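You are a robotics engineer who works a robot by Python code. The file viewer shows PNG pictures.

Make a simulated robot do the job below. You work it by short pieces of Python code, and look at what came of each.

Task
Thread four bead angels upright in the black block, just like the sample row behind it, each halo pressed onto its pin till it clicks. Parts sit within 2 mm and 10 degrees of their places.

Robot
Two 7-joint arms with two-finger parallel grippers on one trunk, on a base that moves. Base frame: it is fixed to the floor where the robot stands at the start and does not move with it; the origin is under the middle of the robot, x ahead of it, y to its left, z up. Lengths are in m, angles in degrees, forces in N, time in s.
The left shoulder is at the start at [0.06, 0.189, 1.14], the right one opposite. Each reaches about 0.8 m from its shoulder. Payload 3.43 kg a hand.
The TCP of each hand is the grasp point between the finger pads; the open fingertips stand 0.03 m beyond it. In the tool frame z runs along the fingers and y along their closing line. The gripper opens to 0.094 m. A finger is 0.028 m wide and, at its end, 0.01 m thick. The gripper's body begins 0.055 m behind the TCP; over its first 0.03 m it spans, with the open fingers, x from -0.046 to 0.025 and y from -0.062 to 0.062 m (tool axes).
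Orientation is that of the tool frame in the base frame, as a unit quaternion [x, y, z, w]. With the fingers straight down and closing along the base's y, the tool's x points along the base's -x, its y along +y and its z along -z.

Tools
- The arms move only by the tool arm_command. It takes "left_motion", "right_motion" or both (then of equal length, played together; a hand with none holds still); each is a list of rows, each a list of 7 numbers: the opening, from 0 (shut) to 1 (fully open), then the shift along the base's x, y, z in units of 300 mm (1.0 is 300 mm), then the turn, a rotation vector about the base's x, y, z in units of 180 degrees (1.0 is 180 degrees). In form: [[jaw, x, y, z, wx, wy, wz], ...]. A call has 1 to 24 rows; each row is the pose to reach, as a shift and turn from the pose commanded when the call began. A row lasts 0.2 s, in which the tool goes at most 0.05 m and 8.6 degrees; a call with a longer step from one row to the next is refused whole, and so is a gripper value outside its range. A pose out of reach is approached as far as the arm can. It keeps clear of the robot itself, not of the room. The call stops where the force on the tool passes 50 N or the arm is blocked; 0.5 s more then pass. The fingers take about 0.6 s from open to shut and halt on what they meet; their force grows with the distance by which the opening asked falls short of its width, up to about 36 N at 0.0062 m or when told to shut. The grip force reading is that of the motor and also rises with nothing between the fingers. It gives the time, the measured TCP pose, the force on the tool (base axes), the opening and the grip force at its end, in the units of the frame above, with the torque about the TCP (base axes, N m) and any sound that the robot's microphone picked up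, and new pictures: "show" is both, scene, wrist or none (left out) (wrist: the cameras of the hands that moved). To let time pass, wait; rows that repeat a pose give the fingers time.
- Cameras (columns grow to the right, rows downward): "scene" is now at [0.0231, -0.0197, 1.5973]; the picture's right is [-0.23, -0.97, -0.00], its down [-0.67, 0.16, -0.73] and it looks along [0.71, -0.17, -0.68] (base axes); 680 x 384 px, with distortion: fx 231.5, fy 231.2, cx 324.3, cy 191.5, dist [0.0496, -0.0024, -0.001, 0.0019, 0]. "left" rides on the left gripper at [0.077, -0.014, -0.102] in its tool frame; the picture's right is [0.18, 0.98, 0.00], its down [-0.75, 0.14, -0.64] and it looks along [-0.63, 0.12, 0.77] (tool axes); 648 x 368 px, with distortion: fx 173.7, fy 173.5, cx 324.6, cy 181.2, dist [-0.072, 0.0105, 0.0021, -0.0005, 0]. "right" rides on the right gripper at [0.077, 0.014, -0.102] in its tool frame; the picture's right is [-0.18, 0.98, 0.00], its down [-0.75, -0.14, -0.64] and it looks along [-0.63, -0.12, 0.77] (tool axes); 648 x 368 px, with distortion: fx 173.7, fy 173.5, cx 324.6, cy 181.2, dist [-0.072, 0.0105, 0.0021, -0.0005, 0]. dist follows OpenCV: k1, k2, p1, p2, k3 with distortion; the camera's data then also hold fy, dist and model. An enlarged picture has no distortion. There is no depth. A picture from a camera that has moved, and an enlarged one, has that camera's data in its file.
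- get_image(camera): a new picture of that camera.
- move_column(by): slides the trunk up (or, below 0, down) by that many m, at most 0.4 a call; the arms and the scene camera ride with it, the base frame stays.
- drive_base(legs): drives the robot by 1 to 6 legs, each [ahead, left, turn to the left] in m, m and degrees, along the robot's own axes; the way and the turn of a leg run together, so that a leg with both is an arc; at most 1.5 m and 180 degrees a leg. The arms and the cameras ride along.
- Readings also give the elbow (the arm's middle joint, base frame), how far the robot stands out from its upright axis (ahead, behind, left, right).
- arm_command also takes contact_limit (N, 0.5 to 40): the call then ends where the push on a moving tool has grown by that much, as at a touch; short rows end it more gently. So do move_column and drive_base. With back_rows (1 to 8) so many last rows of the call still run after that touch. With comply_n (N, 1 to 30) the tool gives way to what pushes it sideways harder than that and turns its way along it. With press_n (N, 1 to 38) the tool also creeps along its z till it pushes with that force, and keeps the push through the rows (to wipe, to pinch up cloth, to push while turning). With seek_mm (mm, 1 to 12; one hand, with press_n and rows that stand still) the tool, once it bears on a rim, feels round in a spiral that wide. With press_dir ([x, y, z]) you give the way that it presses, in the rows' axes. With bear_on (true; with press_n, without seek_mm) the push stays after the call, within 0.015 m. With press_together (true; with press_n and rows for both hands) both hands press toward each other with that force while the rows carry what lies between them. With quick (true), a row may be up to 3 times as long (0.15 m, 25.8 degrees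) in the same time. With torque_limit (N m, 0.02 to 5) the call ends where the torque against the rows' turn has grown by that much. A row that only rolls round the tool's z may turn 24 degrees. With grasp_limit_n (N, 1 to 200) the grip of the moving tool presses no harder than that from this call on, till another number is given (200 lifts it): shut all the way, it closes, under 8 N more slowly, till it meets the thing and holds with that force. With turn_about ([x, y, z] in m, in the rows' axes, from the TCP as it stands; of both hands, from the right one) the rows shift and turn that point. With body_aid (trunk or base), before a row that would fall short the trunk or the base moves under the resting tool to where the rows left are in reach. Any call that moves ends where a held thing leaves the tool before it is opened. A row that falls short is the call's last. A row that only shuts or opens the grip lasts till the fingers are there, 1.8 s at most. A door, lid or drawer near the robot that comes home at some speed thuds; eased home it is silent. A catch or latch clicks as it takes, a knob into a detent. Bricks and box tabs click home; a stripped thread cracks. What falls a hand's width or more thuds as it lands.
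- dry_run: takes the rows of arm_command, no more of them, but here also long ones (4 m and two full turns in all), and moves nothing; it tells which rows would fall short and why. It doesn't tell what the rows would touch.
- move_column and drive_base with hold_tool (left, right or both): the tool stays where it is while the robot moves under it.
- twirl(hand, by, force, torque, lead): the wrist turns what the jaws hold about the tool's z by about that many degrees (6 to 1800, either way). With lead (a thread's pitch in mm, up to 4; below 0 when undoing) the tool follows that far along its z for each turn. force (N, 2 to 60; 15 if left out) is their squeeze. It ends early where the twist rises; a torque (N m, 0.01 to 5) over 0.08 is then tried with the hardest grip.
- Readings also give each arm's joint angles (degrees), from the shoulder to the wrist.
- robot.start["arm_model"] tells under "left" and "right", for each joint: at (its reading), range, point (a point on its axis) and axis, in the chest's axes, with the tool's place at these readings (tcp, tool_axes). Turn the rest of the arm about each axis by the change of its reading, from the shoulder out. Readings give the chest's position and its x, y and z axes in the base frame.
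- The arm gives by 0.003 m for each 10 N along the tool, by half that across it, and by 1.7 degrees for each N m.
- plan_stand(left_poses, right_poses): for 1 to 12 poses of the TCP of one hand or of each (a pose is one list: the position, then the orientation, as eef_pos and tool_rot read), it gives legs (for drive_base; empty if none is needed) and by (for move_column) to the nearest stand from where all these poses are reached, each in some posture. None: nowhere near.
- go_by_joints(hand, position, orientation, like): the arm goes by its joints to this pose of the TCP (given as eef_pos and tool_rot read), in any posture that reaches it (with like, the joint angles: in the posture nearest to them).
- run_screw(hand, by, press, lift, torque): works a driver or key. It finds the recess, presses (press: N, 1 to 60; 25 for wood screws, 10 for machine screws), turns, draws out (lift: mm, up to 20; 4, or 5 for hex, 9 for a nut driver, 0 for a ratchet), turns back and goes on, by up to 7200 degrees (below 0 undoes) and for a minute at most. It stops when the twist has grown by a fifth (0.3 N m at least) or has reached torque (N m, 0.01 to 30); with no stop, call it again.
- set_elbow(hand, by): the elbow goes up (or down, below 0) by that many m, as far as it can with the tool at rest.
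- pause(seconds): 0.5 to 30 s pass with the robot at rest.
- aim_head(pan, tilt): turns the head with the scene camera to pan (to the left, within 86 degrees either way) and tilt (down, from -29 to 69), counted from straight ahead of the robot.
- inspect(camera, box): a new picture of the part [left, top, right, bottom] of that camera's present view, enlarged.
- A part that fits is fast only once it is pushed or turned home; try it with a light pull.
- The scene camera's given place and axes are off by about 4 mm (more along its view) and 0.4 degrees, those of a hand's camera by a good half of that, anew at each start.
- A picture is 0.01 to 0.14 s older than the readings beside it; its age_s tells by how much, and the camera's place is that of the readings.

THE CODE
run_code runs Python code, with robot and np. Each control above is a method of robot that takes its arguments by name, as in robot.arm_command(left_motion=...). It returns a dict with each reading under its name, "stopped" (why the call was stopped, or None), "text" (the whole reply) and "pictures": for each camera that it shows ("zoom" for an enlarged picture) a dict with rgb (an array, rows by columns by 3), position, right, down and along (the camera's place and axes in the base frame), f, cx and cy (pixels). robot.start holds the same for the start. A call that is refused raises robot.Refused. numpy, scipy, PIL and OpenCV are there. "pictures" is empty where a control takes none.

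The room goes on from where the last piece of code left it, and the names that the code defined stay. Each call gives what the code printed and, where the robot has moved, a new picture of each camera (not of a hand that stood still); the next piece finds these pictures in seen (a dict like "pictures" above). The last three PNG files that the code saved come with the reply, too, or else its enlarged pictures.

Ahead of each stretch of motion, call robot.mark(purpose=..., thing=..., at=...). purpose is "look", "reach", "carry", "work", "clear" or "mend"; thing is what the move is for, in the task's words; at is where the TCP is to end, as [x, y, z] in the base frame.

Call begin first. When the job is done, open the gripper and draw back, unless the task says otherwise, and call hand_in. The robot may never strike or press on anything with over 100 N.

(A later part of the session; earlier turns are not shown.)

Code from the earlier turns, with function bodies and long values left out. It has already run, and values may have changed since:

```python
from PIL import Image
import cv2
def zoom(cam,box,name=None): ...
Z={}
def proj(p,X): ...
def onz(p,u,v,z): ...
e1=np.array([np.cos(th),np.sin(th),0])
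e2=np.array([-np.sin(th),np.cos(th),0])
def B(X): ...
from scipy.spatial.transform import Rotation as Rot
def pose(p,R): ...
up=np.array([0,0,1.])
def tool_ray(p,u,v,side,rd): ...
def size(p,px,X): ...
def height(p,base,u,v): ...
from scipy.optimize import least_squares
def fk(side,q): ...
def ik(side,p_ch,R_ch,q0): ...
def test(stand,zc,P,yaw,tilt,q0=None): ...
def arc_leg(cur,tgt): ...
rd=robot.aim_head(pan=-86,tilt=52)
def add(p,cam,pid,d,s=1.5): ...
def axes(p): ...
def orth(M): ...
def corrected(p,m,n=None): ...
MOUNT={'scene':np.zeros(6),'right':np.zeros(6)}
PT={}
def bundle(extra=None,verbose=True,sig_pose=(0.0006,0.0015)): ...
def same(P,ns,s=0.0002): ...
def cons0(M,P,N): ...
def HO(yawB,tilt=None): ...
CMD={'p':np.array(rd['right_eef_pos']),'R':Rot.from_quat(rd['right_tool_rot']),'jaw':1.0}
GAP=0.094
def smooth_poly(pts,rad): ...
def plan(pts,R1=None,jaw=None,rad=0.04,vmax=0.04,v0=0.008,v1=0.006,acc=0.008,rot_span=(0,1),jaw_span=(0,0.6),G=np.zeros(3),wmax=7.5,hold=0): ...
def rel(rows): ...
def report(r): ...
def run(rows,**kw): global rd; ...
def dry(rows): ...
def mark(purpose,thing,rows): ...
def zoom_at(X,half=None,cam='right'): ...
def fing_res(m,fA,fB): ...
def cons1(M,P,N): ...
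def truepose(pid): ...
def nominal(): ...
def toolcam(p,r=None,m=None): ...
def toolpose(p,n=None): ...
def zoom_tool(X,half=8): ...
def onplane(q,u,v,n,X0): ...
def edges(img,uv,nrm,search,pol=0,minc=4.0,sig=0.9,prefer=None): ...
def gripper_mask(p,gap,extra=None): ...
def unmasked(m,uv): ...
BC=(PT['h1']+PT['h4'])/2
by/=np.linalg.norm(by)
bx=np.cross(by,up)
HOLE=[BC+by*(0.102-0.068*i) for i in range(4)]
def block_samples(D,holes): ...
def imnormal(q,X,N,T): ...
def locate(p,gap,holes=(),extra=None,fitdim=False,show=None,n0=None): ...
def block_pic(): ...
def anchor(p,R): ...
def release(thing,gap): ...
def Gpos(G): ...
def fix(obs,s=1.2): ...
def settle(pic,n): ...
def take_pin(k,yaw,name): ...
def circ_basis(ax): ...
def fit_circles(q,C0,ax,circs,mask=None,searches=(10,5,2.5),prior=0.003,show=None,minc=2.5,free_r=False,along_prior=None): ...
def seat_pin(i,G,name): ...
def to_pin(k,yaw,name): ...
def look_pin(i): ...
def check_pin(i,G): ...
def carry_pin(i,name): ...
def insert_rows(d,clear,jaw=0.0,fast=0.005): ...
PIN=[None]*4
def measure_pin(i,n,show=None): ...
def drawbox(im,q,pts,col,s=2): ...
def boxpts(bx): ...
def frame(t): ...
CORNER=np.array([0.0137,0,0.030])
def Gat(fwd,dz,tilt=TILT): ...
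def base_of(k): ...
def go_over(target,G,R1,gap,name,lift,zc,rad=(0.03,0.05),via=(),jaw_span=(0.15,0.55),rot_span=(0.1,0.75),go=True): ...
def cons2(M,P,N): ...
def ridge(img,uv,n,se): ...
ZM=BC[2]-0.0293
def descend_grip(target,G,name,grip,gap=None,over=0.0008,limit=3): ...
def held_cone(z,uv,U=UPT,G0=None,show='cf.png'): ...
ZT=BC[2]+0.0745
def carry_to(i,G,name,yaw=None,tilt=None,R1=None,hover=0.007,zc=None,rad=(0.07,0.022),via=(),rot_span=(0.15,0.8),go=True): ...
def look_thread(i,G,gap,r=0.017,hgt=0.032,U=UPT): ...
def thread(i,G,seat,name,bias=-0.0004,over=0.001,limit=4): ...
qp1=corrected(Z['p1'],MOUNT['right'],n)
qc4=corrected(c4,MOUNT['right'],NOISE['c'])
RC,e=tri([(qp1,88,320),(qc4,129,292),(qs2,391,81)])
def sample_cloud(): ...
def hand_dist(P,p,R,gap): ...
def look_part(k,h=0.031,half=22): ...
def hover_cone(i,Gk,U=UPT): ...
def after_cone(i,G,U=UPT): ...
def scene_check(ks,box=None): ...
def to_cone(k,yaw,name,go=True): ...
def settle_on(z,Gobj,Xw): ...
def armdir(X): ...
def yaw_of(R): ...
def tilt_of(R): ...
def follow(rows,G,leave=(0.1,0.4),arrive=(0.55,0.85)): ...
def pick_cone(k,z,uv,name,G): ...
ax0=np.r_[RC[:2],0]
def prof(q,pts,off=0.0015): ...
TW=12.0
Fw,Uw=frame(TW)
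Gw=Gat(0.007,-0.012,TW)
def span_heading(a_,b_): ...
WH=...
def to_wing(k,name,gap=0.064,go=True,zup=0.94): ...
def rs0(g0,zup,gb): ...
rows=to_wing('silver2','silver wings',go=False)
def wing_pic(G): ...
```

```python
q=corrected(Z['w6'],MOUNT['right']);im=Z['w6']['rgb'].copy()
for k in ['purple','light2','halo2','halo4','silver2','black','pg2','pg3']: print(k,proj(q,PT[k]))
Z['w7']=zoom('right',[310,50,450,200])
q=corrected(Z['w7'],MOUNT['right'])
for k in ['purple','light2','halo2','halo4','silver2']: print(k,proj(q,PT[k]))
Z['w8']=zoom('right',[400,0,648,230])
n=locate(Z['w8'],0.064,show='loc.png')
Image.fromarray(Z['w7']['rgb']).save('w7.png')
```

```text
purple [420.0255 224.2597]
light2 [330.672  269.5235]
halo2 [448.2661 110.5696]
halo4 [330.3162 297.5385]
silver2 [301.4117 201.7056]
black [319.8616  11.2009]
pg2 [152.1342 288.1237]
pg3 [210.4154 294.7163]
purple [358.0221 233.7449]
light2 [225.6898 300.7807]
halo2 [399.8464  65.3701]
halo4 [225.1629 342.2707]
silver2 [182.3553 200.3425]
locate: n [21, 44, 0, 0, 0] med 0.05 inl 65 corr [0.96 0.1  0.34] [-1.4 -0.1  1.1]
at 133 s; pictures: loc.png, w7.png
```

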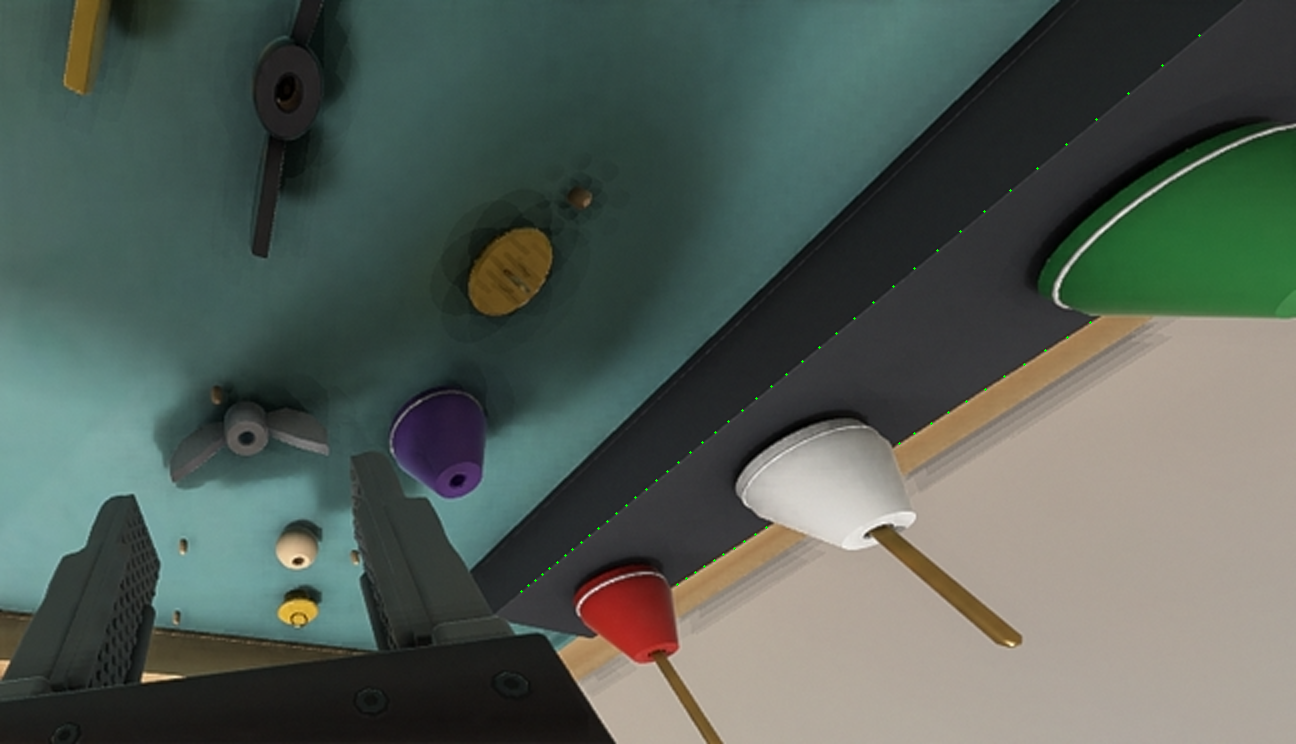

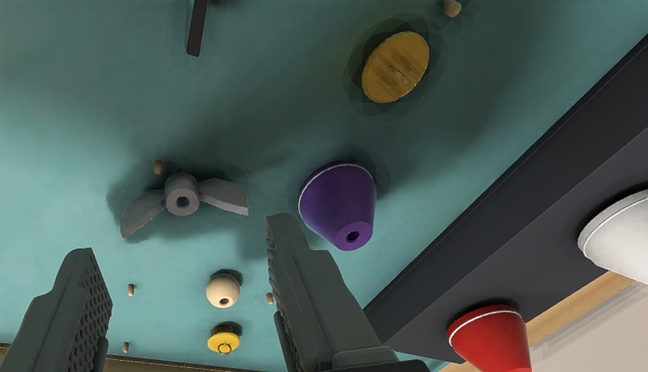

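```python
q=corrected(Z['w5'],MOUNT['right'],n);settle(Z['w5'],n)
def z2(uv): return (np.array(uv,float)+0.5)/2-0.5
cl={(0,-1,-1):(424,219),(1,-1,-1):(303,302),(2,-1,-1):(230,413),(3,-1,-1):(237,503),(0,1,-1):(880,128),(1,1,-1):(1018,164),(2,1,-1):(1108,249),(3,1,-1):(1112,336),(3,-1,1):(256,545),(4,-1,1):(395,455),(3,1,1):(1114,387),(4,1,1):(947,345)}
def wf(x):
    C=np.r_[x[:2],ZM];yaw=np.radians(x[2]-23);f_=np.array([np.cos(yaw),np.sin(yaw),0]);l_=np.cross(up,f_);V=x[5:].reshape(5,2)
    r=[proj(q,C+s_*V[i,0]*l_+V[i,1]*up+fs*x[3]/2*f_)-z2(uv) for (i,s_,fs),uv in cl.items()]
    r.append(proj(q,C+x[4]*up)-z2((661,294)));r.append([(x[4]-0.012)/0.0002,(x[3]-0.0035)/0.001])
    return np.concatenate(r)
s=least_squares(wf,np.r_[PT['silver2'][:2],-65,0.0035,0.012,0.015,0.002,0.023,0.009,0.027,0.0185,0.026,0.0275,0.0177,0.0205],x_scale=[.001,.001,1]+[.001]*12)
print(B(np.r_[s.x[:2],ZM]),s.x[2:5],s.x[5:].reshape(5,2),np.abs(s.fun).max())
WV=s.x[5:].reshape(5,2).copy();WTH=s.x[3]
Cw=fit_circles(q,np.r_[s.x[:2],ZM],up,[(0.012,0.007,lambda c:c<0.1),(0.0,0.007,lambda c:c>0.5),(0.012,0.003,lambda c:c>0.2)],along_prior=0.00005,free_r=True,searches=(5,3.5,2.5),minc=1.0,show='cf.png');print(B(Cw))
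```

```text
true-cmd [-0.5 -2.1  1.3] [ 0.06 -0.05  0.24]
[0.823  0.1595 0.8048] [-64.1808   0.0033   0.012 ] [[0.0148 0.0015]
 [0.0226 0.0081]
 [0.0267 0.0183]
 [0.0258 0.0269]
 [0.017  0.0205]] 2.1726143121126142
circles: n 91 inl 85 med 0.21 shift mm [-0.05  0.32 -0.  ] ('dr', array([ 0.38, -0.61, -0.64]))
[0.8229 0.1598 0.8048]
at 133 s; pictures: cf.png
```

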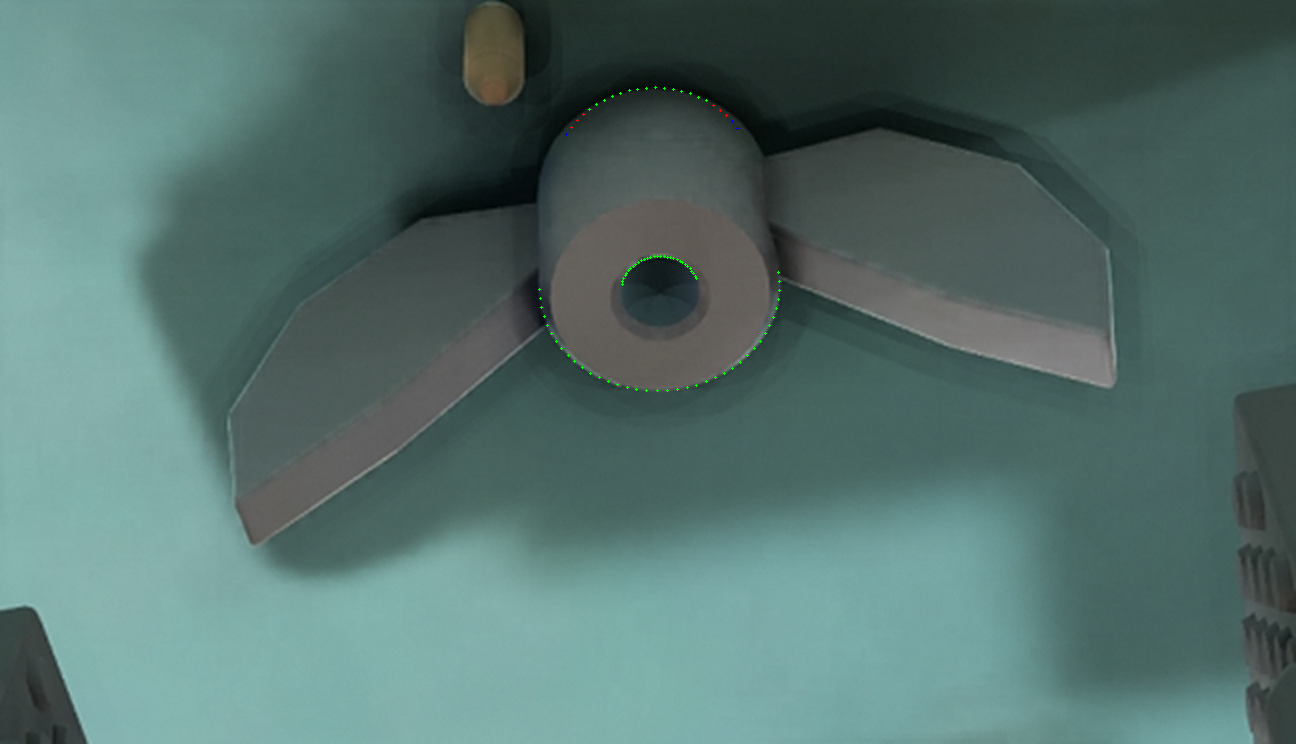

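```python
WM=np.array([[0.0085,0.0022],[0.015,0.0015],[0.023,0.0085],[0.027,0.0185],[0.026,0.0272],[0.0172,0.0207],[0.0085,0.0118]]);WTH=0.0034
def wing_samples():
    X=[];N=[];T=[]
    for s_ in (1,-1):
        for i,fs,ts in [(1,-1,np.linspace(.12,.88,10)),(2,-1,np.linspace(.12,.75,10)),(4,1,np.linspace(.2,.88,10)),(5,1,np.linspace(.12,.8,8)),(0,-1,np.linspace(.25,.85,4))]:
            a_,b_=WM[i],WM[i+1];t_=(b_-a_)/np.linalg.norm(b_-a_)
            for t in ts:
                p_=a_+t*(b_-a_);X.append([fs*WTH/2,s_*p_[0],p_[1]]);T.append([0,s_*t_[0],t_[1]]);N.append([fs*0.5,s_*t_[1],-t_[0]])
    for t in np.radians(np.linspace(-70,70,19)):
        nn=np.array([np.cos(t),np.sin(t),0]);X.append(0.00725*nn+[0,0,0.01185]);N.append(nn);T.append(np.cross([0,0,1],nn))
    for t in np.radians(np.linspace(125,235,15)):
        nn=np.array([np.cos(t),np.sin(t),0]);X.append(0.00735*nn+[0,0,0.0003]);N.append(nn);T.append(np.cross([0,0,1],nn))
    return np.array(X),np.array(N),np.array(T)
def fit_model(q,samples,C0,M0,searches=(8,4,2.5),prior=0.003,rot_prior=(0.004,0.004,0.05),show=None,minc=1.0,mask=None,zprior=None):
    """M0: columns forward,left,up of the part in q's frame"""
    X,N,T=samples;img=q['rgb'].astype(float);x=np.zeros(6)
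    def P(x): M=M0@Rot.from_rotvec(x[3:]).as_matrix();return C0+x[:3]+X@M.T,M
    for se in searches:
        W_,M=P(x);uv,n=imnormal(q,W_,N@M.T,T@M.T);off,ok,st=edges(img,uv,n,se,0,minc,prefer=se)
        if mask is not None: ok&=unmasked(mask,uv)
        tg=uv+off[:,None]*n
        f=lambda x:np.r_[((proj(q,P(x)[0][ok])-tg[ok])*n[ok]).sum(1)/0.7,x[:3]/prior,x[3:]/np.array(rot_prior),[(x[:3]@M0[:,2])/(zprior or 1)]]
        s=least_squares(f,x,x_scale=[.001]*3+[.01]*3,loss='cauchy',f_scale=1.0 if se<4 else 2.5);x=s.x
    r=s.fun[:ok.sum()]*0.7
    print('model: n',int(ok.sum()),'of',len(ok),'inl',int((np.abs(r)<1).sum()),'med',round(float(np.median(np.abs(r))),2),'shift f,l,u mm',np.round(x[:3]@M0*1000,2),'rot deg',np.round(np.degrees(x[3:]),2))
    if show:
        im=cv2.resize(q['rgb'],None,fx=2,fy=2,interpolation=cv2.INTER_CUBIC).copy();U=proj(q,P(x)[0])
        for (a_,b_) in U[~ok]: cv2.circle(im,(int(2*a_+1),int(2*b_+1)),1,(0,0,255),-1)
        for (a_,b_),rr in zip(U[ok],r): cv2.circle(im,(int(2*a_+1),int(2*b_+1)),1,(0,255,0) if abs(rr)<1 else (255,0,0),-1)
        Image.fromarray(im).save(show)
    return C0+x[:3],P(x)[1]
def Mtool(t): F,U=frame(t);return np.array([F,np.cross(U,F),U]).T
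WS=wing_samples();p,R=CMD['p'],CMD['R']
Uo=R.inv().apply(up);Fo=np.cross([0,1,0],Uo);Fo/=np.linalg.norm(Fo);Mo=np.array([Fo,np.cross(Uo,Fo),Uo]).T;print(Mo.T,Mtool(TW).T)
Go,M=fit_model(toolcam(Z['w5']),WS,R.inv().apply(Cw-p),Mo,show='cf.png');print(B(p+R.apply(Go)))
def straight_grip(d,name,grip,R1=None,gap=None):
    g0=CMD['p'].copy()
    rows=plan([g0+d*[1,1,0.3],g0+d],R1,jaw=None if gap is None else gap/GAP,rad=0.006,vmax=0.012,v0=0.005,v1=0.003,acc=0.004,rot_span=(0,0.5),jaw_span=(0.2,1))
    rows.append((0.0,rows[-1][1],rows[-1][2]));print('offset',B(d)*1000)
    mark('reach',name,rows); return run(rows,grasp_limit_n=grip)
```

```text
[[-0.9783  0.      0.2073]
 [ 0.0003  1.      0.0013]
 [-0.2073  0.0013 -0.9783]] [[-0.9781  0.      0.2079]
 [ 0.      1.      0.    ]
 [-0.2079  0.     -0.9781]]
model: n 111 of 118 inl 109 med 0.24 shift f,l,u mm [ 0.52 -0.14 -0.45] rot deg [-0.32  0.2   0.41]
[0.823  0.1593 0.8043]
at 133 s; pictures: cf.png
```

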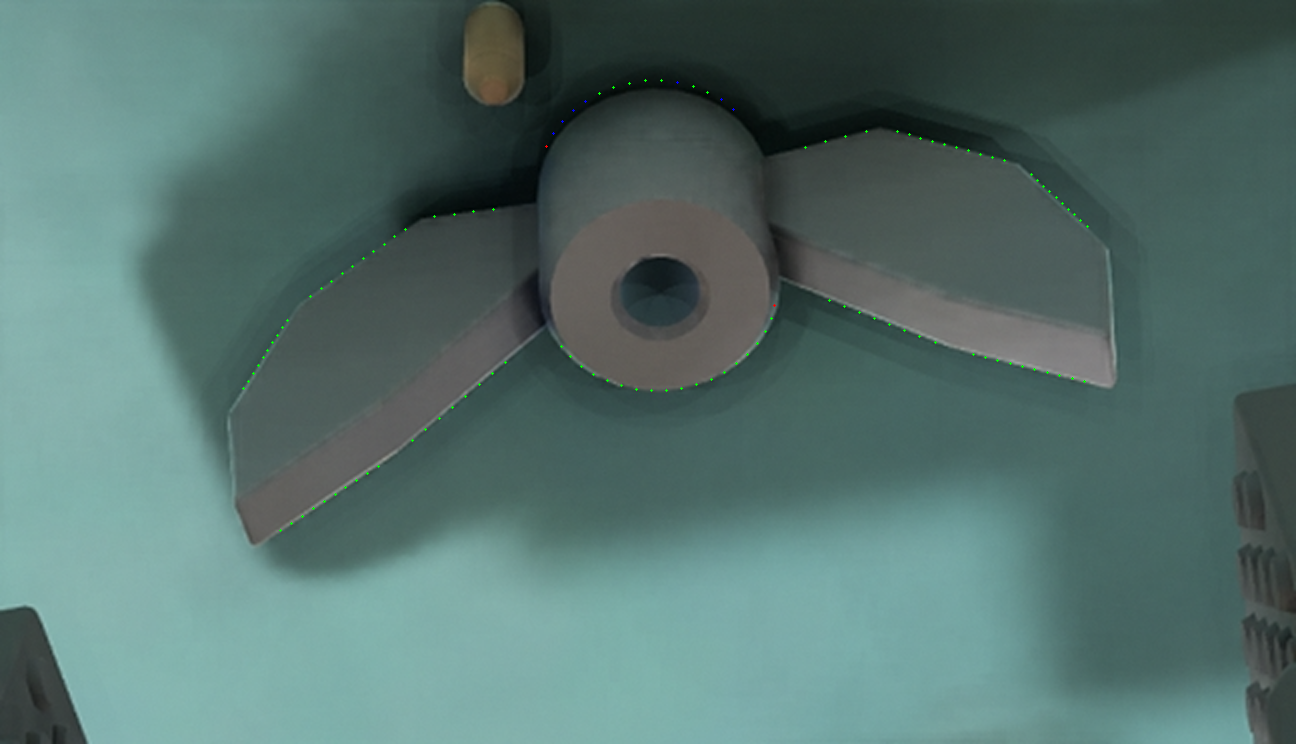

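```python
WM[:,1]-=0.001
def wing_samples():
    X=[];N=[];T=[]
    for s_ in (1,-1):
        for i,fs,ts in [(1,-1,np.linspace(.12,.88,10)),(2,-1,np.linspace(.12,.75,10)),(4,1,np.linspace(.2,.88,10)),(5,1,np.linspace(.12,.8,8)),(0,-1,np.linspace(.25,.85,4))]:
            a_,b_=WM[i],WM[i+1];t_=(b_-a_)/np.linalg.norm(b_-a_)
            for t in ts:
                p_=a_+t*(b_-a_);X.append([fs*WTH/2,s_*p_[0],p_[1]]);T.append([0,s_*t_[0],t_[1]]);N.append([fs*0.5,s_*t_[1],-t_[0]])
    for t in np.radians(np.linspace(-70,70,19)):
        nn=np.array([np.cos(t),np.sin(t),0]);X.append(0.00725*nn+[0,0,0.01085]);N.append(nn);T.append(np.cross([0,0,1],nn))
    for t in np.radians(np.linspace(125,235,15)):
        nn=np.array([np.cos(t),np.sin(t),0]);X.append(0.0073*nn+[0,0,0.0003]);N.append(nn);T.append(np.cross([0,0,1],nn))
    return np.array(X),np.array(N),np.array(T)
WS=wing_samples();Gw=Gat(0.007,-0.0115,TW)
Go,M=fit_model(toolcam(Z['w5']),WS,Go+0.001*Uo,Mo);print(B(p+R.apply(Go)))
straight_grip(R.apply(Go-Gw)-0.0005*up,'silver wings',10)
Z['w9']=wing_pic(Gw)
Gk,Mk=fit_model(toolcam(Z['w9']),WS,Gw,Mtool(TW),searches=(14,8,4,2.5),rot_prior=(0.03,0.03,0.05),show='cf.png')
```

```text
model: n 118 of 118 inl 116 med 0.24 shift f,l,u mm [-0.05  0.01  0.06] rot deg [-0.32  0.27  0.41]
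[0.823  0.1593 0.8054]
offset [  1.6765   0.7488 -28.7313]
t 135.3 stop None tcp [0.822  0.1592 0.8483] err mm [-1.   0.1 -0.3] deg [0.19 0.24 0.02] F [-0.1 -0.3  0.4] gap 0.053 grip 9.4 q [90.4, 29.5, 42.0, 92.1, -44.3, 15.3, 107.1] chest z 1.1427
    ["right joints allow a turn about the tool's z of: [80.0, -310.0]"]
model: n 118 of 118 inl 106 med 0.21 shift f,l,u mm [0.31 0.04 0.97] rot deg [ 0.33 -0.42  0.52]
at 135 s; pictures: scene, right, cf.png
```

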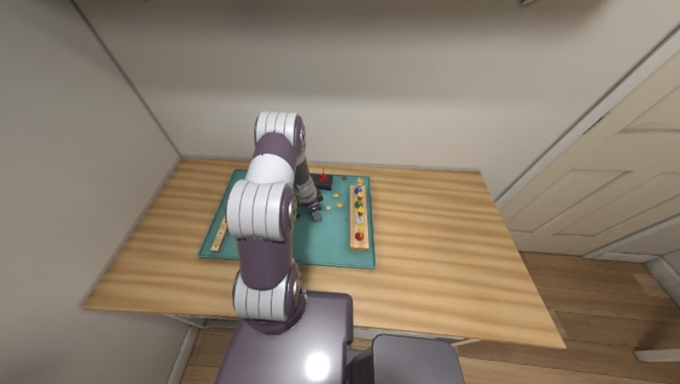

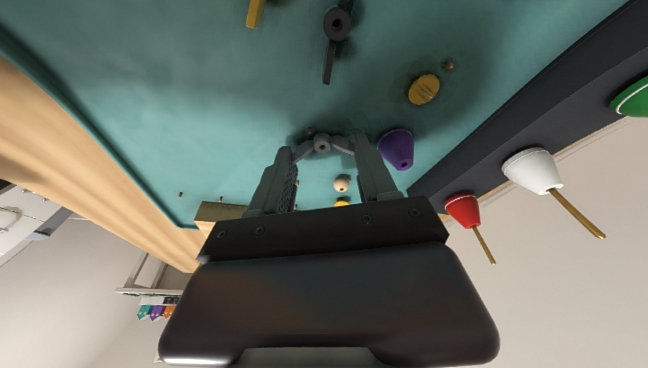

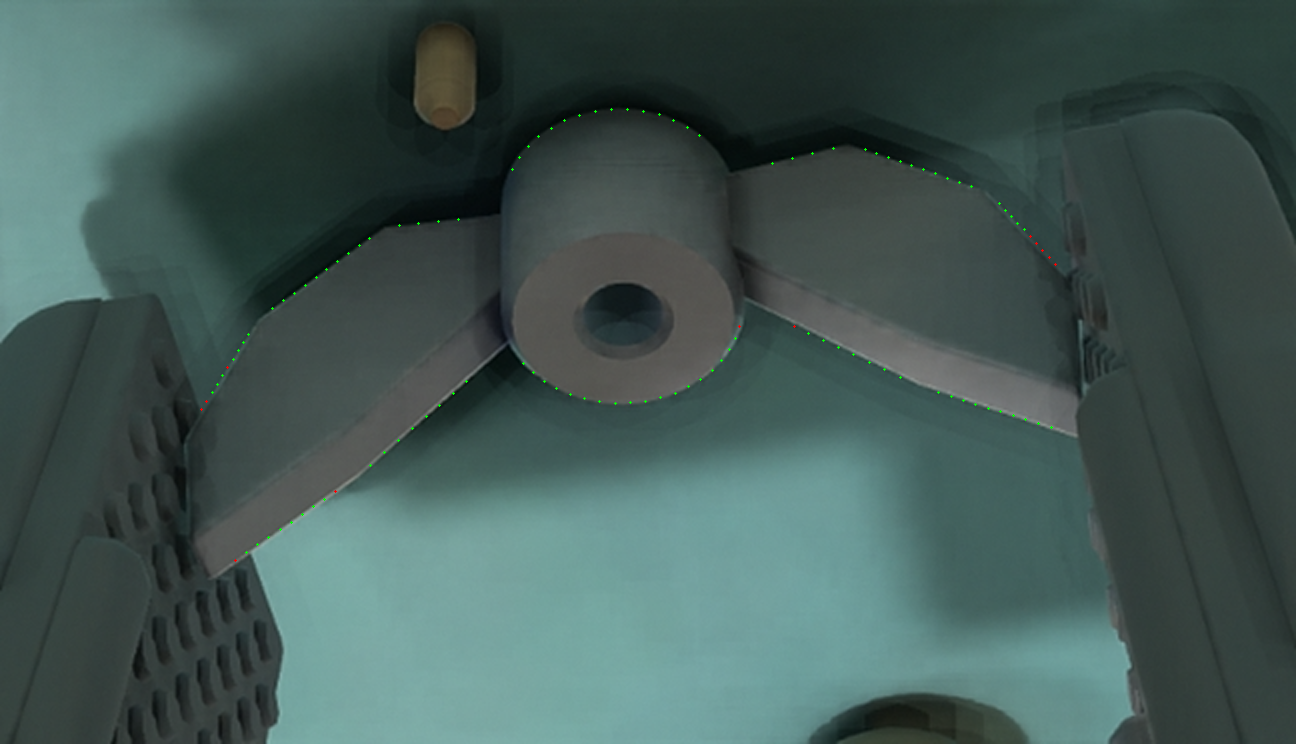

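```python
def wing_yaw(M,t): Mt=Mtool(t);return np.degrees(np.arctan2(M[:,0]@Mt[:,1],M[:,0]@Mt[:,0]))
HBK=np.degrees(np.arctan2(bx@e2,bx@e1))
rows=carry_to(2,Gk,'silver wings',yaw=HBK-wing_yaw(Mk,TW),tilt=TW,hover=0.012,zc=ZT+0.036,rad=(0.07,0.02),rot_span=(0.08,0.75),go=False);dry(rows)
mark('carry','silver wings',rows);run(rows)
def tip_samples():
    X=[];N=[];T=[]
    for s_ in(1,-1):
        for z_ in np.linspace(-0.012,-0.0025,12): X.append([0,s_*0.00175,z_]);N.append([0,s_,0]);T.append([0,0,1])
    return np.array(X),np.array(N),np.array(T)
def hover_wing(i,Gk,Mk):
    n=look_thread(i,Gk,0.053,r=0.028,hgt=0.028)
    z=wing_pic(Gw);G,M=fit_model(toolcam(z),WS,Gk,Mk,searches=(8,4,2.5),rot_prior=(0.03,0.03,0.05),show='cf.png')
    Mw=CMD['R'].as_matrix()@M;print('wing up',B(Mw[:,2]),'yaw vs block',np.degrees(np.arctan2(Mw[:,0]@by,Mw[:,0]@bx)))
    zt=zoom_at([np.r_[HOLE[i][:2],ZT]],9);qt=corrected(zt,MOUNT['right'],n)
    im=zt['rgb'].copy();u,v=proj(qt,np.r_[HOLE[i][:2],ZT]);cv2.drawMarker(im,(int(round(u)),int(round(v))),(255,0,255),cv2.MARKER_CROSS,8,1);Image.fromarray(im).save('tip.png')
    print('hole axis at tip level projects to',u,v);return G,M,qt
Gk2,Mk2,qt=hover_wing(2,Gk,Mk)
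```

```text
16 rows; every row is in reach
t 138.8 stop None tcp [0.9902 0.2081 0.9618] err mm [-3.   0.7 -1.5] deg [-0.08 -0.2   0.03] F [0.4 0.3 1.3] gap 0.053 grip 9.9 q [88.6, 47.8, 6.2, 76.9, -2.2, 36.9, 7.6] chest z 1.1427
    ["right joints allow a turn about the tool's z of: [160.0, -180.0]"]
locate: n [35, 64, 19, 20, 0] med 0.04 inl 135 corr [ 0.5   0.38 -0.18] [ 1.3 -0.1  0.4] 
true-cmd [-0.4  1.9 -0. ] [-0.11 -0.21  0.12]
model: n 118 of 118 inl 99 med 0.42 shift f,l,u mm [ 0.67 -0.26 -0.89] rot deg [-0.66 -0.07 -0.4 ]
wing up [-0.0119  0.0083  0.9999] yaw vs block -0.2848125941058337
hole axis at tip level projects to 306.98194307430964 181.8073871930054
at 139 s; pictures: scene, right, cf.png, tip.png
```

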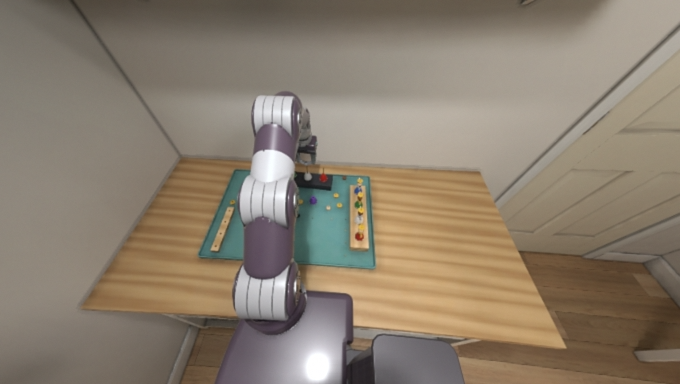

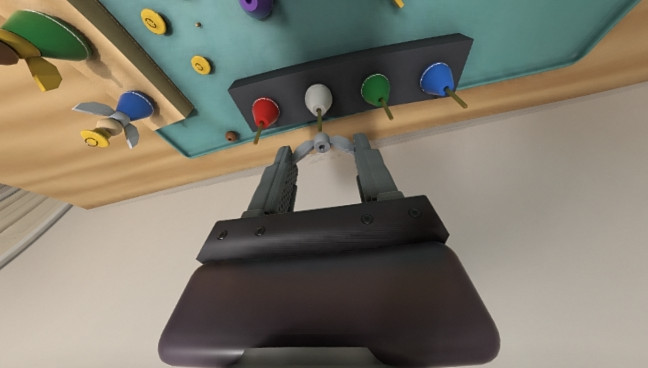

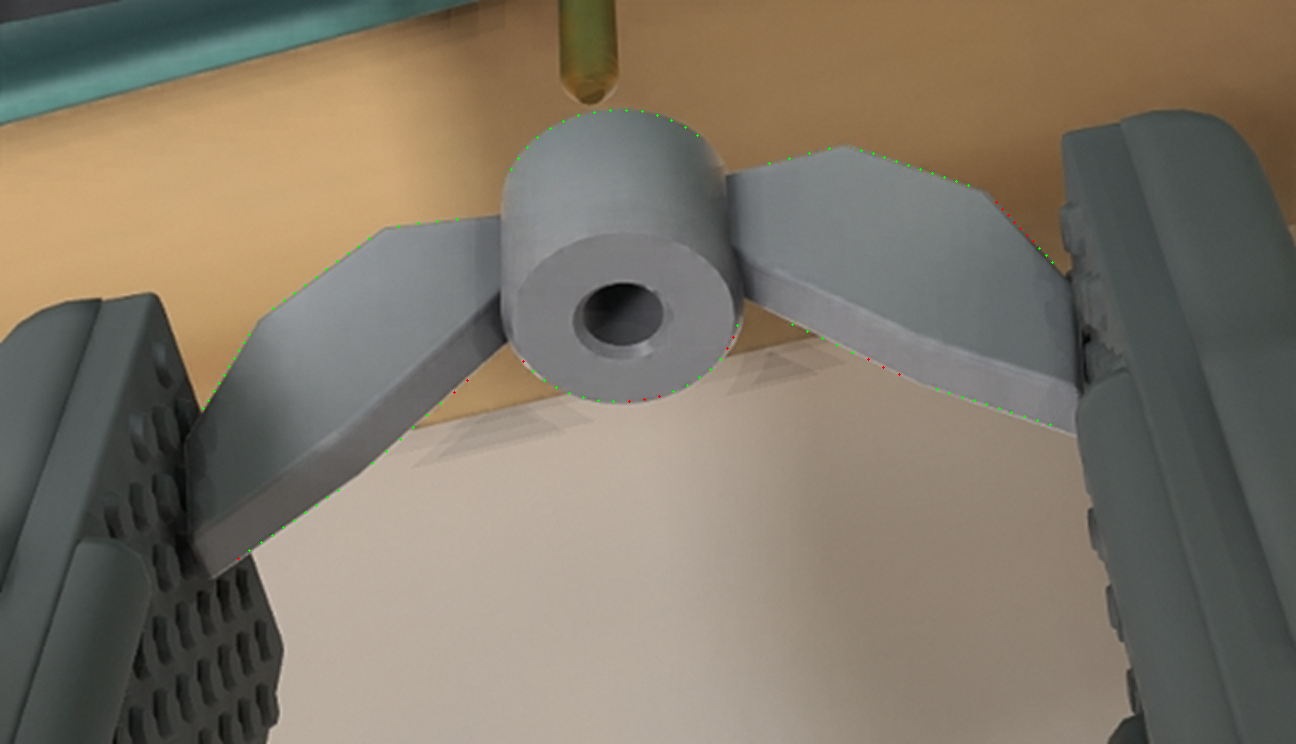

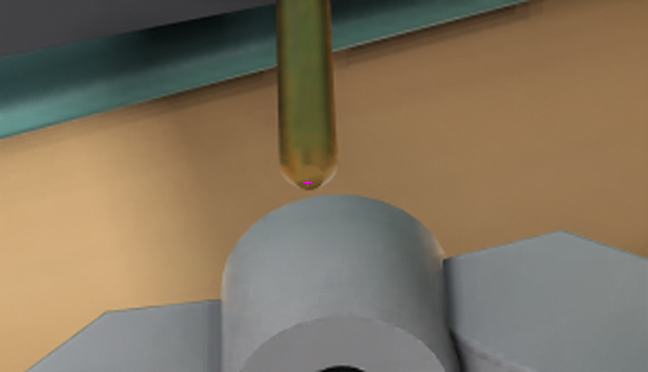

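```python
def set_tip(i,qt,u,v):
    T=onz(qt,u,v,ZT);print('tip rel hole',B(T-HOLE[i])*1000);PIN[i]=T-0.0705*up
set_tip(2,qt,310,180)
Gk2=0.6*Gk+0.4*Gk2
ZW=BC[2]+0.0362
thread(2,Gk2,ZW,'silver wings',bias=-0.0005,over=0.0003,limit=3)
def after_wing(i,G,M):
    n=look_thread(i,G,0.053,r=0.028,hgt=0.028)
    z=wing_pic(Gw);G,M=fit_model(toolcam(z),WS,G,M,searches=(8,4,2.5),rot_prior=(0.03,0.03,0.05),show='cf.png')
    Mw=CMD['R'].as_matrix()@M;e=B(Gpos(G)-HOLE[i])*1000;print('wing up',B(Mw[:,2]),'yaw vs block',np.degrees(np.arctan2(Mw[:,0]@by,Mw[:,0]@bx)),'wing - hole',e);return e
e=after_wing(2,Gk2,Mk)
```

```text
tip rel hole [-0.0815  0.2375 74.5   ]
13 rows [ -0.6306  -1.4445 -50.2079]
t 141.6 stop None tcp [0.9896 0.2076 0.913 ] err mm [-2.6 -0.3 -0. ] deg [ 0.03  0.02 -0.09] F [ 0.4 -0.2  2.9] gap 0.053 grip 10.2 q [88.8, 52.4, 8.4, 75.5, -2.5, 31.4, 7.8] chest z 1.1428
    ["right joints allow a turn about the tool's z of: [160.0, -180.0]"]
locate: n [31, 68, 16, 20, 0] med 0.05 inl 134 corr [-0.04  0.43 -0.21] [ 1.5  0.2 -0.5] 
true-cmd [ 0.4 -0.5  1.2] [ 0.   -0.09  0.01]
model: n 117 of 118 inl 100 med 0.35 shift f,l,u mm [ 0.5  -0.16 -0.74] rot deg [0.16 0.3  0.36]
wing up [-0.008  -0.0064  0.9999] yaw vs block 0.48918959181729915 wing - hole [ 0.3789 -0.4159 36.3944]
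at 142 s; pictures: scene, right, cf.png
```

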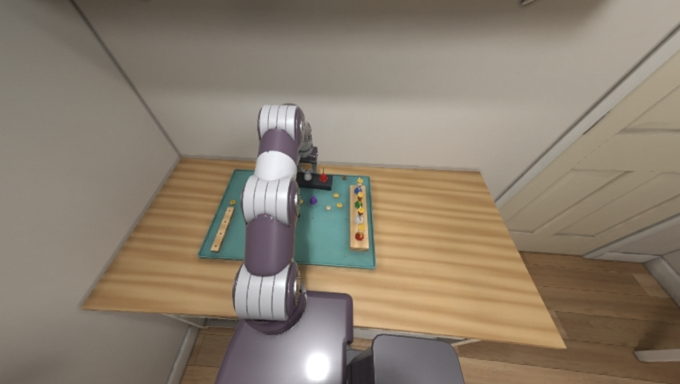

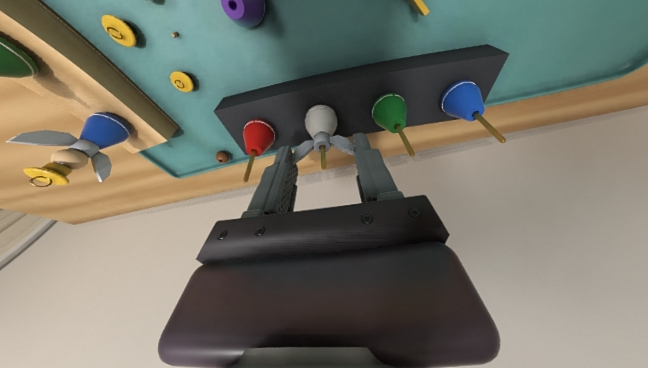

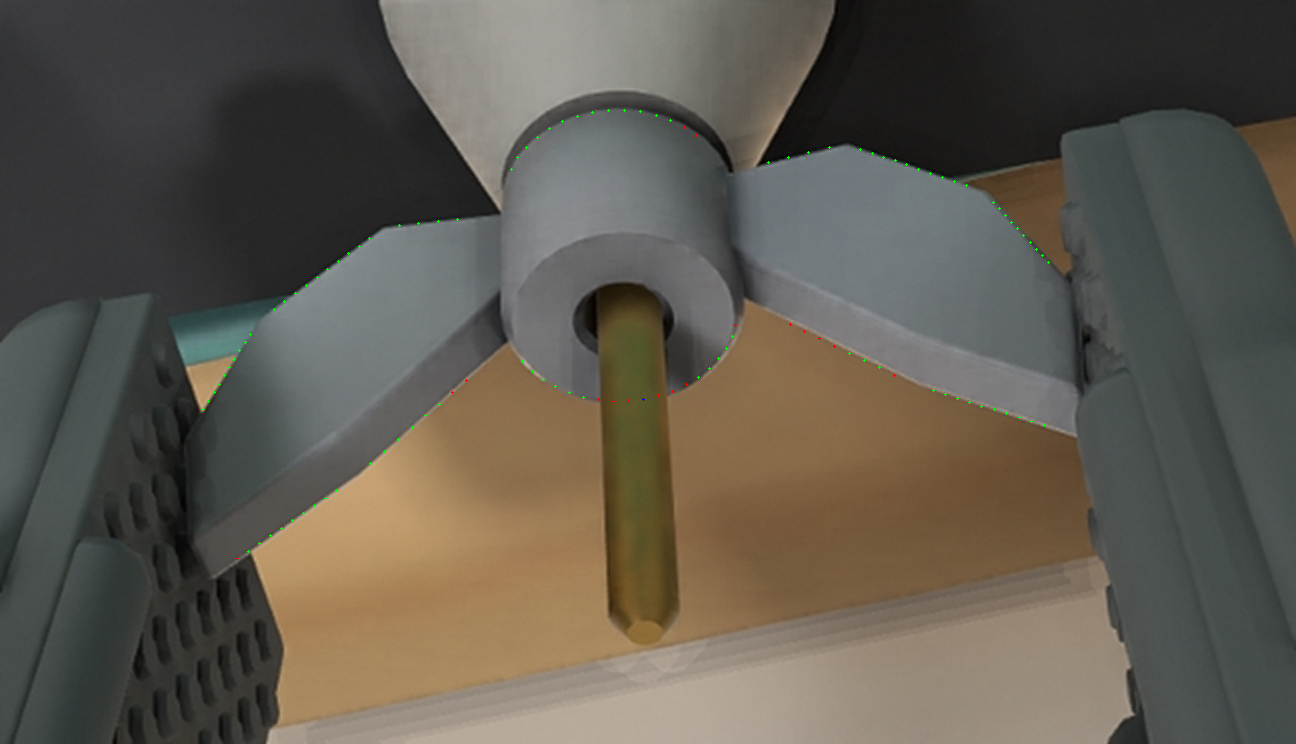

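```python
Gwk=Gk2.copy();Mwk=Mk.copy()
release('silver wings',0.061)
z=wing_pic(Gw);G,M=fit_model(toolcam(z),WS,Gwk,Mwk,searches=(10,5,2.5),rot_prior=(0.03,0.03,0.1))
rows=to_wing('gold2','gold wings',go=False,zup=0.918);dry(rows+[(0.6,rows[-1][1]-0.027*up,rows[-1][2])])
for j,p_,R_ in rows: print(round(j*GAP,3),B(p_+R_.apply(CORNER)),round(yaw_of(R_)))
```

```text
t 142.4 stop None tcp [0.9889 0.2052 0.9129] err mm [-3.7 -2.2 -1.4] deg [ 0.02  0.11 -0.1 ] F [-0.3  0.2 -0.1] gap 0.0612 grip 0.0 q [88.7, 52.6, 8.6, 75.5, -2.6, 31.2, 7.9] chest z 1.1427
    ["right joints allow a turn about the tool's z of: [160.0, -180.0]"]
model: n 90 of 118 inl 74 med 0.26 shift f,l,u mm [-1.59 -0.13  3.72] rot deg [-2.51 -2.94  1.93]
14 rows; every row is in reach
0.061 [0.9856 0.2079 0.8929] -5
0.061 [0.9844 0.2082 0.9101] -5
0.061 [0.9694 0.2118 0.9265] -5
0.062 [0.9403 0.2189 0.9268] -5
0.062 [0.9069 0.227  0.9249] -5
0.063 [0.8734 0.2351 0.9229] -5
0.064 [0.84   0.2432 0.9209] -5
0.064 [0.8065 0.2513 0.9188] -5
0.064 [0.7779 0.2583 0.9063] -5
0.064 [0.7658 0.2612 0.8836] -5
0.064 [0.7641 0.2616 0.8638] -5
0.064 [0.7641 0.2616 0.8503] -5
0.064 [0.7641 0.2616 0.8433] -5
at 142 s; pictures: scene, right, 342_zoom.png
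```

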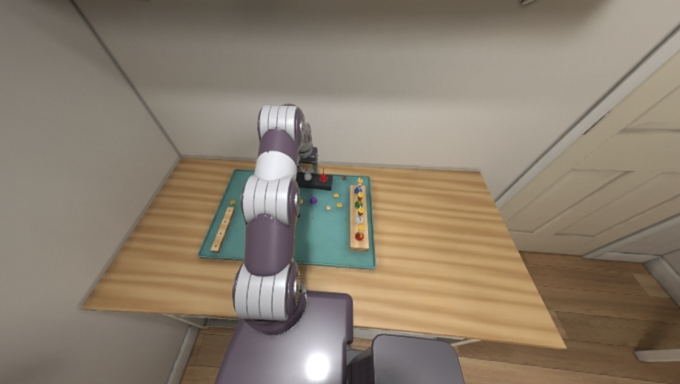

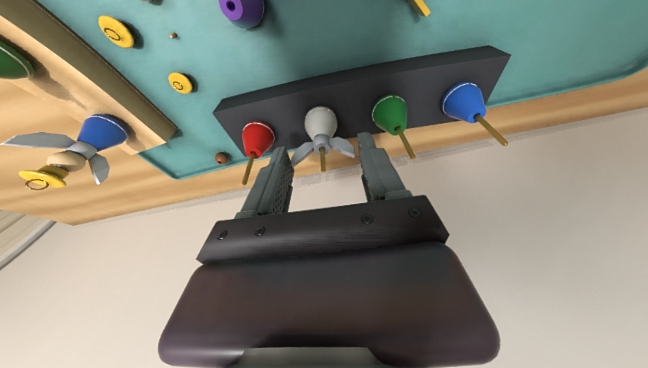

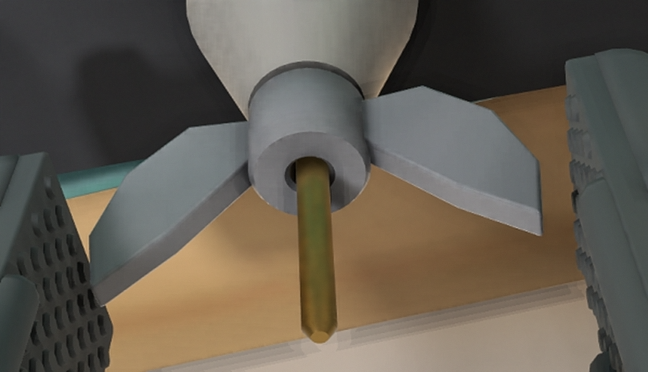

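```python
CMD['p']=CMD['p']-0.0015*up
rows=to_wing('gold2','gold wings',zup=0.92)
def hover_pick_wing(k):
    z=wing_pic(Gw-0.027*Uw);p,R=toolpose(z)
    Uo=R.inv().apply(up);Fo=np.cross([0,1,0],Uo);Fo/=np.linalg.norm(Fo);Mo=np.array([Fo,np.cross(Uo,Fo),Uo]).T
    Xw=base_of(k)+0.0006*up
    Go,M=fit_model(toolcam(z),WS,R.inv().apply(Xw-p),Mo,searches=(22,12,6,2.5),show='cf.png',zprior=0.0012)
    settle_on(z,Go,Xw);print('offset',B(R.apply(Go-Gw))*1000,'yaw',wing_yaw(M,TW));return Go,M
Go,M=hover_pick_wing('gold2')
```

```text
t 145.4 stop None tcp [0.7685 0.2617 0.8765] err mm [-2.7  0.7  1. ] deg [-0.12  0.26 -0.15] F [0.9 0.5 0.8] gap 0.0645 grip 0.1 q [76.9, 6.6, 61.8, 96.7, -42.9, 5.2, 60.6] chest z 1.1462
    ["right joints allow a turn about the tool's z of: [140.0, -350.0]"]
model: n 118 of 118 inl 115 med 0.2 shift f,l,u mm [ 0.59 -0.09  0.04] rot deg [-0.06  0.2   0.02]
pic pose vs part [-0.6  0.1 -0. ] true-cmd [-1.6 -0.1  0.7] [ 0.03  0.45 -0.18]
offset [  1.9179   0.0767 -27.076 ] yaw 0.022989920627500514
at 145 s; pictures: scene, right, cf.png
```

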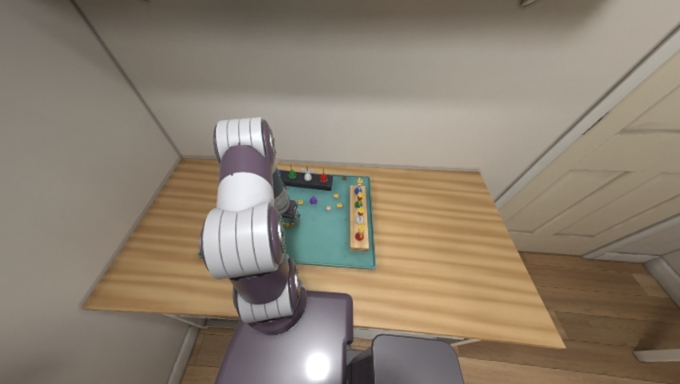

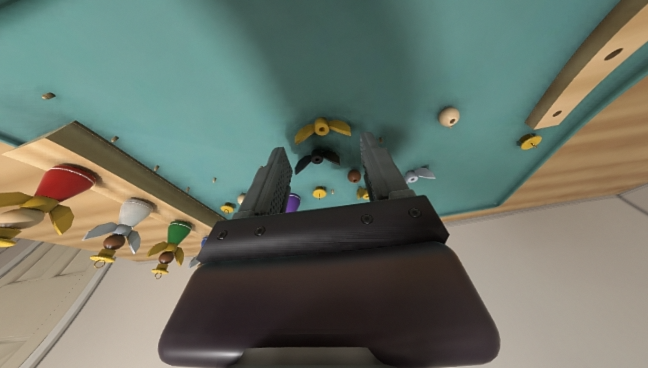

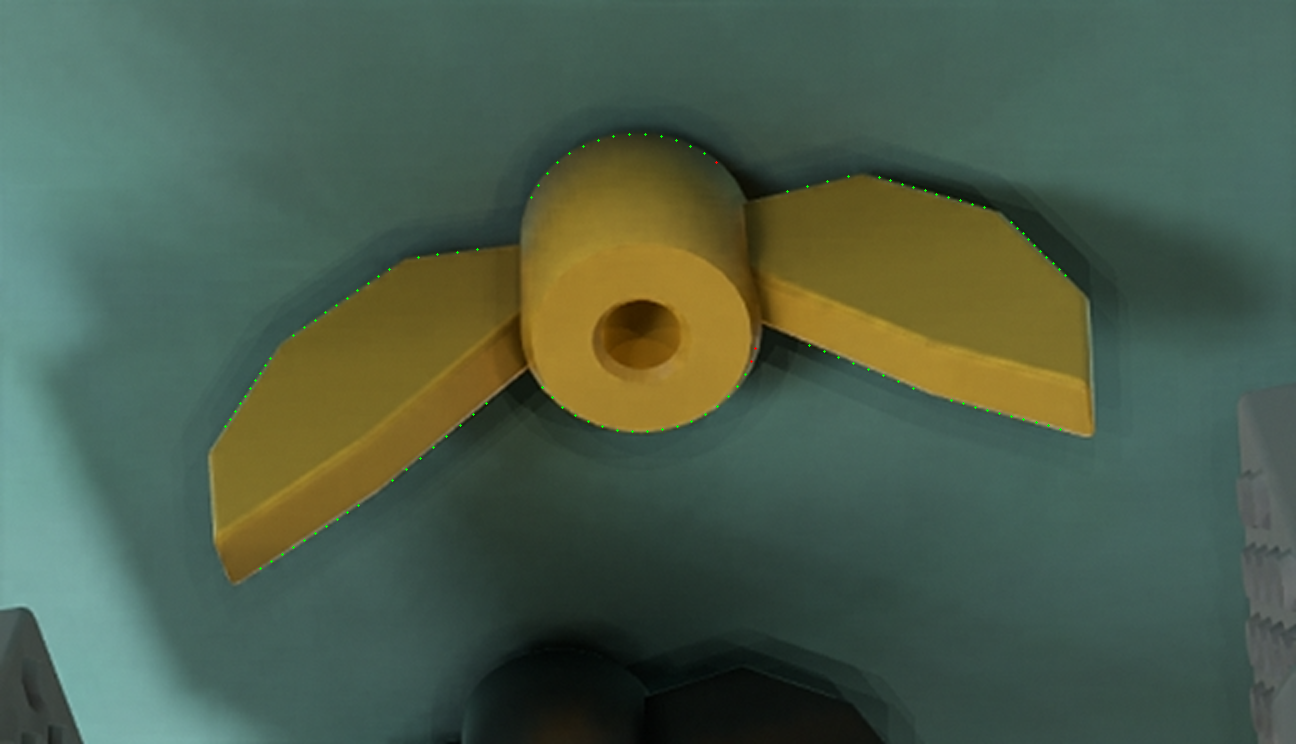

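```python
def take_wing(Go,name):
    d=CMD['R'].apply(Go-Gw)
    rows=plan([CMD['p']+d*[1,1,0.3],CMD['p']+d],rad=0.006,vmax=0.012,v0=0.005,v1=0.003,acc=0.004)
    print(robot.dry_run(right_motion=rel(rows))['text'][:200])
    straight_grip(d,name,10)
    z=wing_pic(Gw);return fit_model(toolcam(z),WS,Gw,Mtool(TW),searches=(14,8,4,2.5),rot_prior=(0.03,0.03,0.05),show='cf0.png')
def carry_wing(i,Gk,Mk,name,rs=(0.08,0.75)):
    rows=carry_to(i,Gk,name,yaw=HBK-wing_yaw(Mk,TW),tilt=TW,hover=0.012,zc=ZT+0.036,rad=(0.07,0.02),rot_span=rs,go=False)
    txt=robot.dry_run(right_motion=rel(rows))['text'];print(len(rows),txt[:300])
    if 'every row' in txt:
        mark('carry',name,rows);run(rows);return True
Gk,Mk=take_wing(Go,'gold wings')
if 0.051<rd['right_finger_gap']<0.055 and carry_wing(3,Gk,Mk,'gold wings'):
    Gk2,Mk2,qt=hover_wing(3,Gk,Mk)
```

```text
every row is in reach
offset [  1.9179   0.0767 -27.076 ]
t 147.8 stop None tcp [0.7706 0.2604 0.8481] err mm [-0.9 -0.6 -1. ] deg [-0.26 -0.21  0.02] F [-0.5 -0.1  0.8] gap 0.0534 grip 9.2 q [76.8, 6.4, 71.5, 87.3, -45.2, 5.2, 63.0] chest z 1.1462
    ["right joints allow a turn about the tool's z of: [140.0, -350.0]"]
model: n 118 of 118 inl 109 med 0.3 shift f,l,u mm [ 0.11 -0.04  0.37] rot deg [ 0.07 -0.23 -0.15]
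16 every row is in reach
t 151.5 stop None tcp [0.9875 0.1398 0.9633] err mm [-0.9  0.1 -0.6] deg [0.29 0.01 0.02] F [-0.1  0.6 -0.5] gap 0.0534 grip 8.9 q [96.8, 49.4, 3.5, 78.2, 1.4, 36.8, -3.9] chest z 1.1453
    ["right joints allow a turn about the tool's z of: [170.0, -170.0]"]
locate: n [31, 70, 15, 13, 0] med 0.06 inl 128 corr [1.21 0.34 0.45] [ 0.5 -0.7  0.6] 
true-cmd [ 1.3 -0.3 -1.5] [ 0.31 -0.01  0.07]
model: n 118 of 118 inl 94 med 0.47 shift f,l,u mm [ 0.81 -0.21 -0.95] rot deg [-0.22 -0.63 -0.09]
wing up [-0.0148 -0.0016  0.9999] yaw vs block -0.02659222393983045
hole axis at tip level projects to 311.255748464721 162.68033091988025
at 151 s; pictures: scene, right, cf0.png, cf.png, tip.png
```

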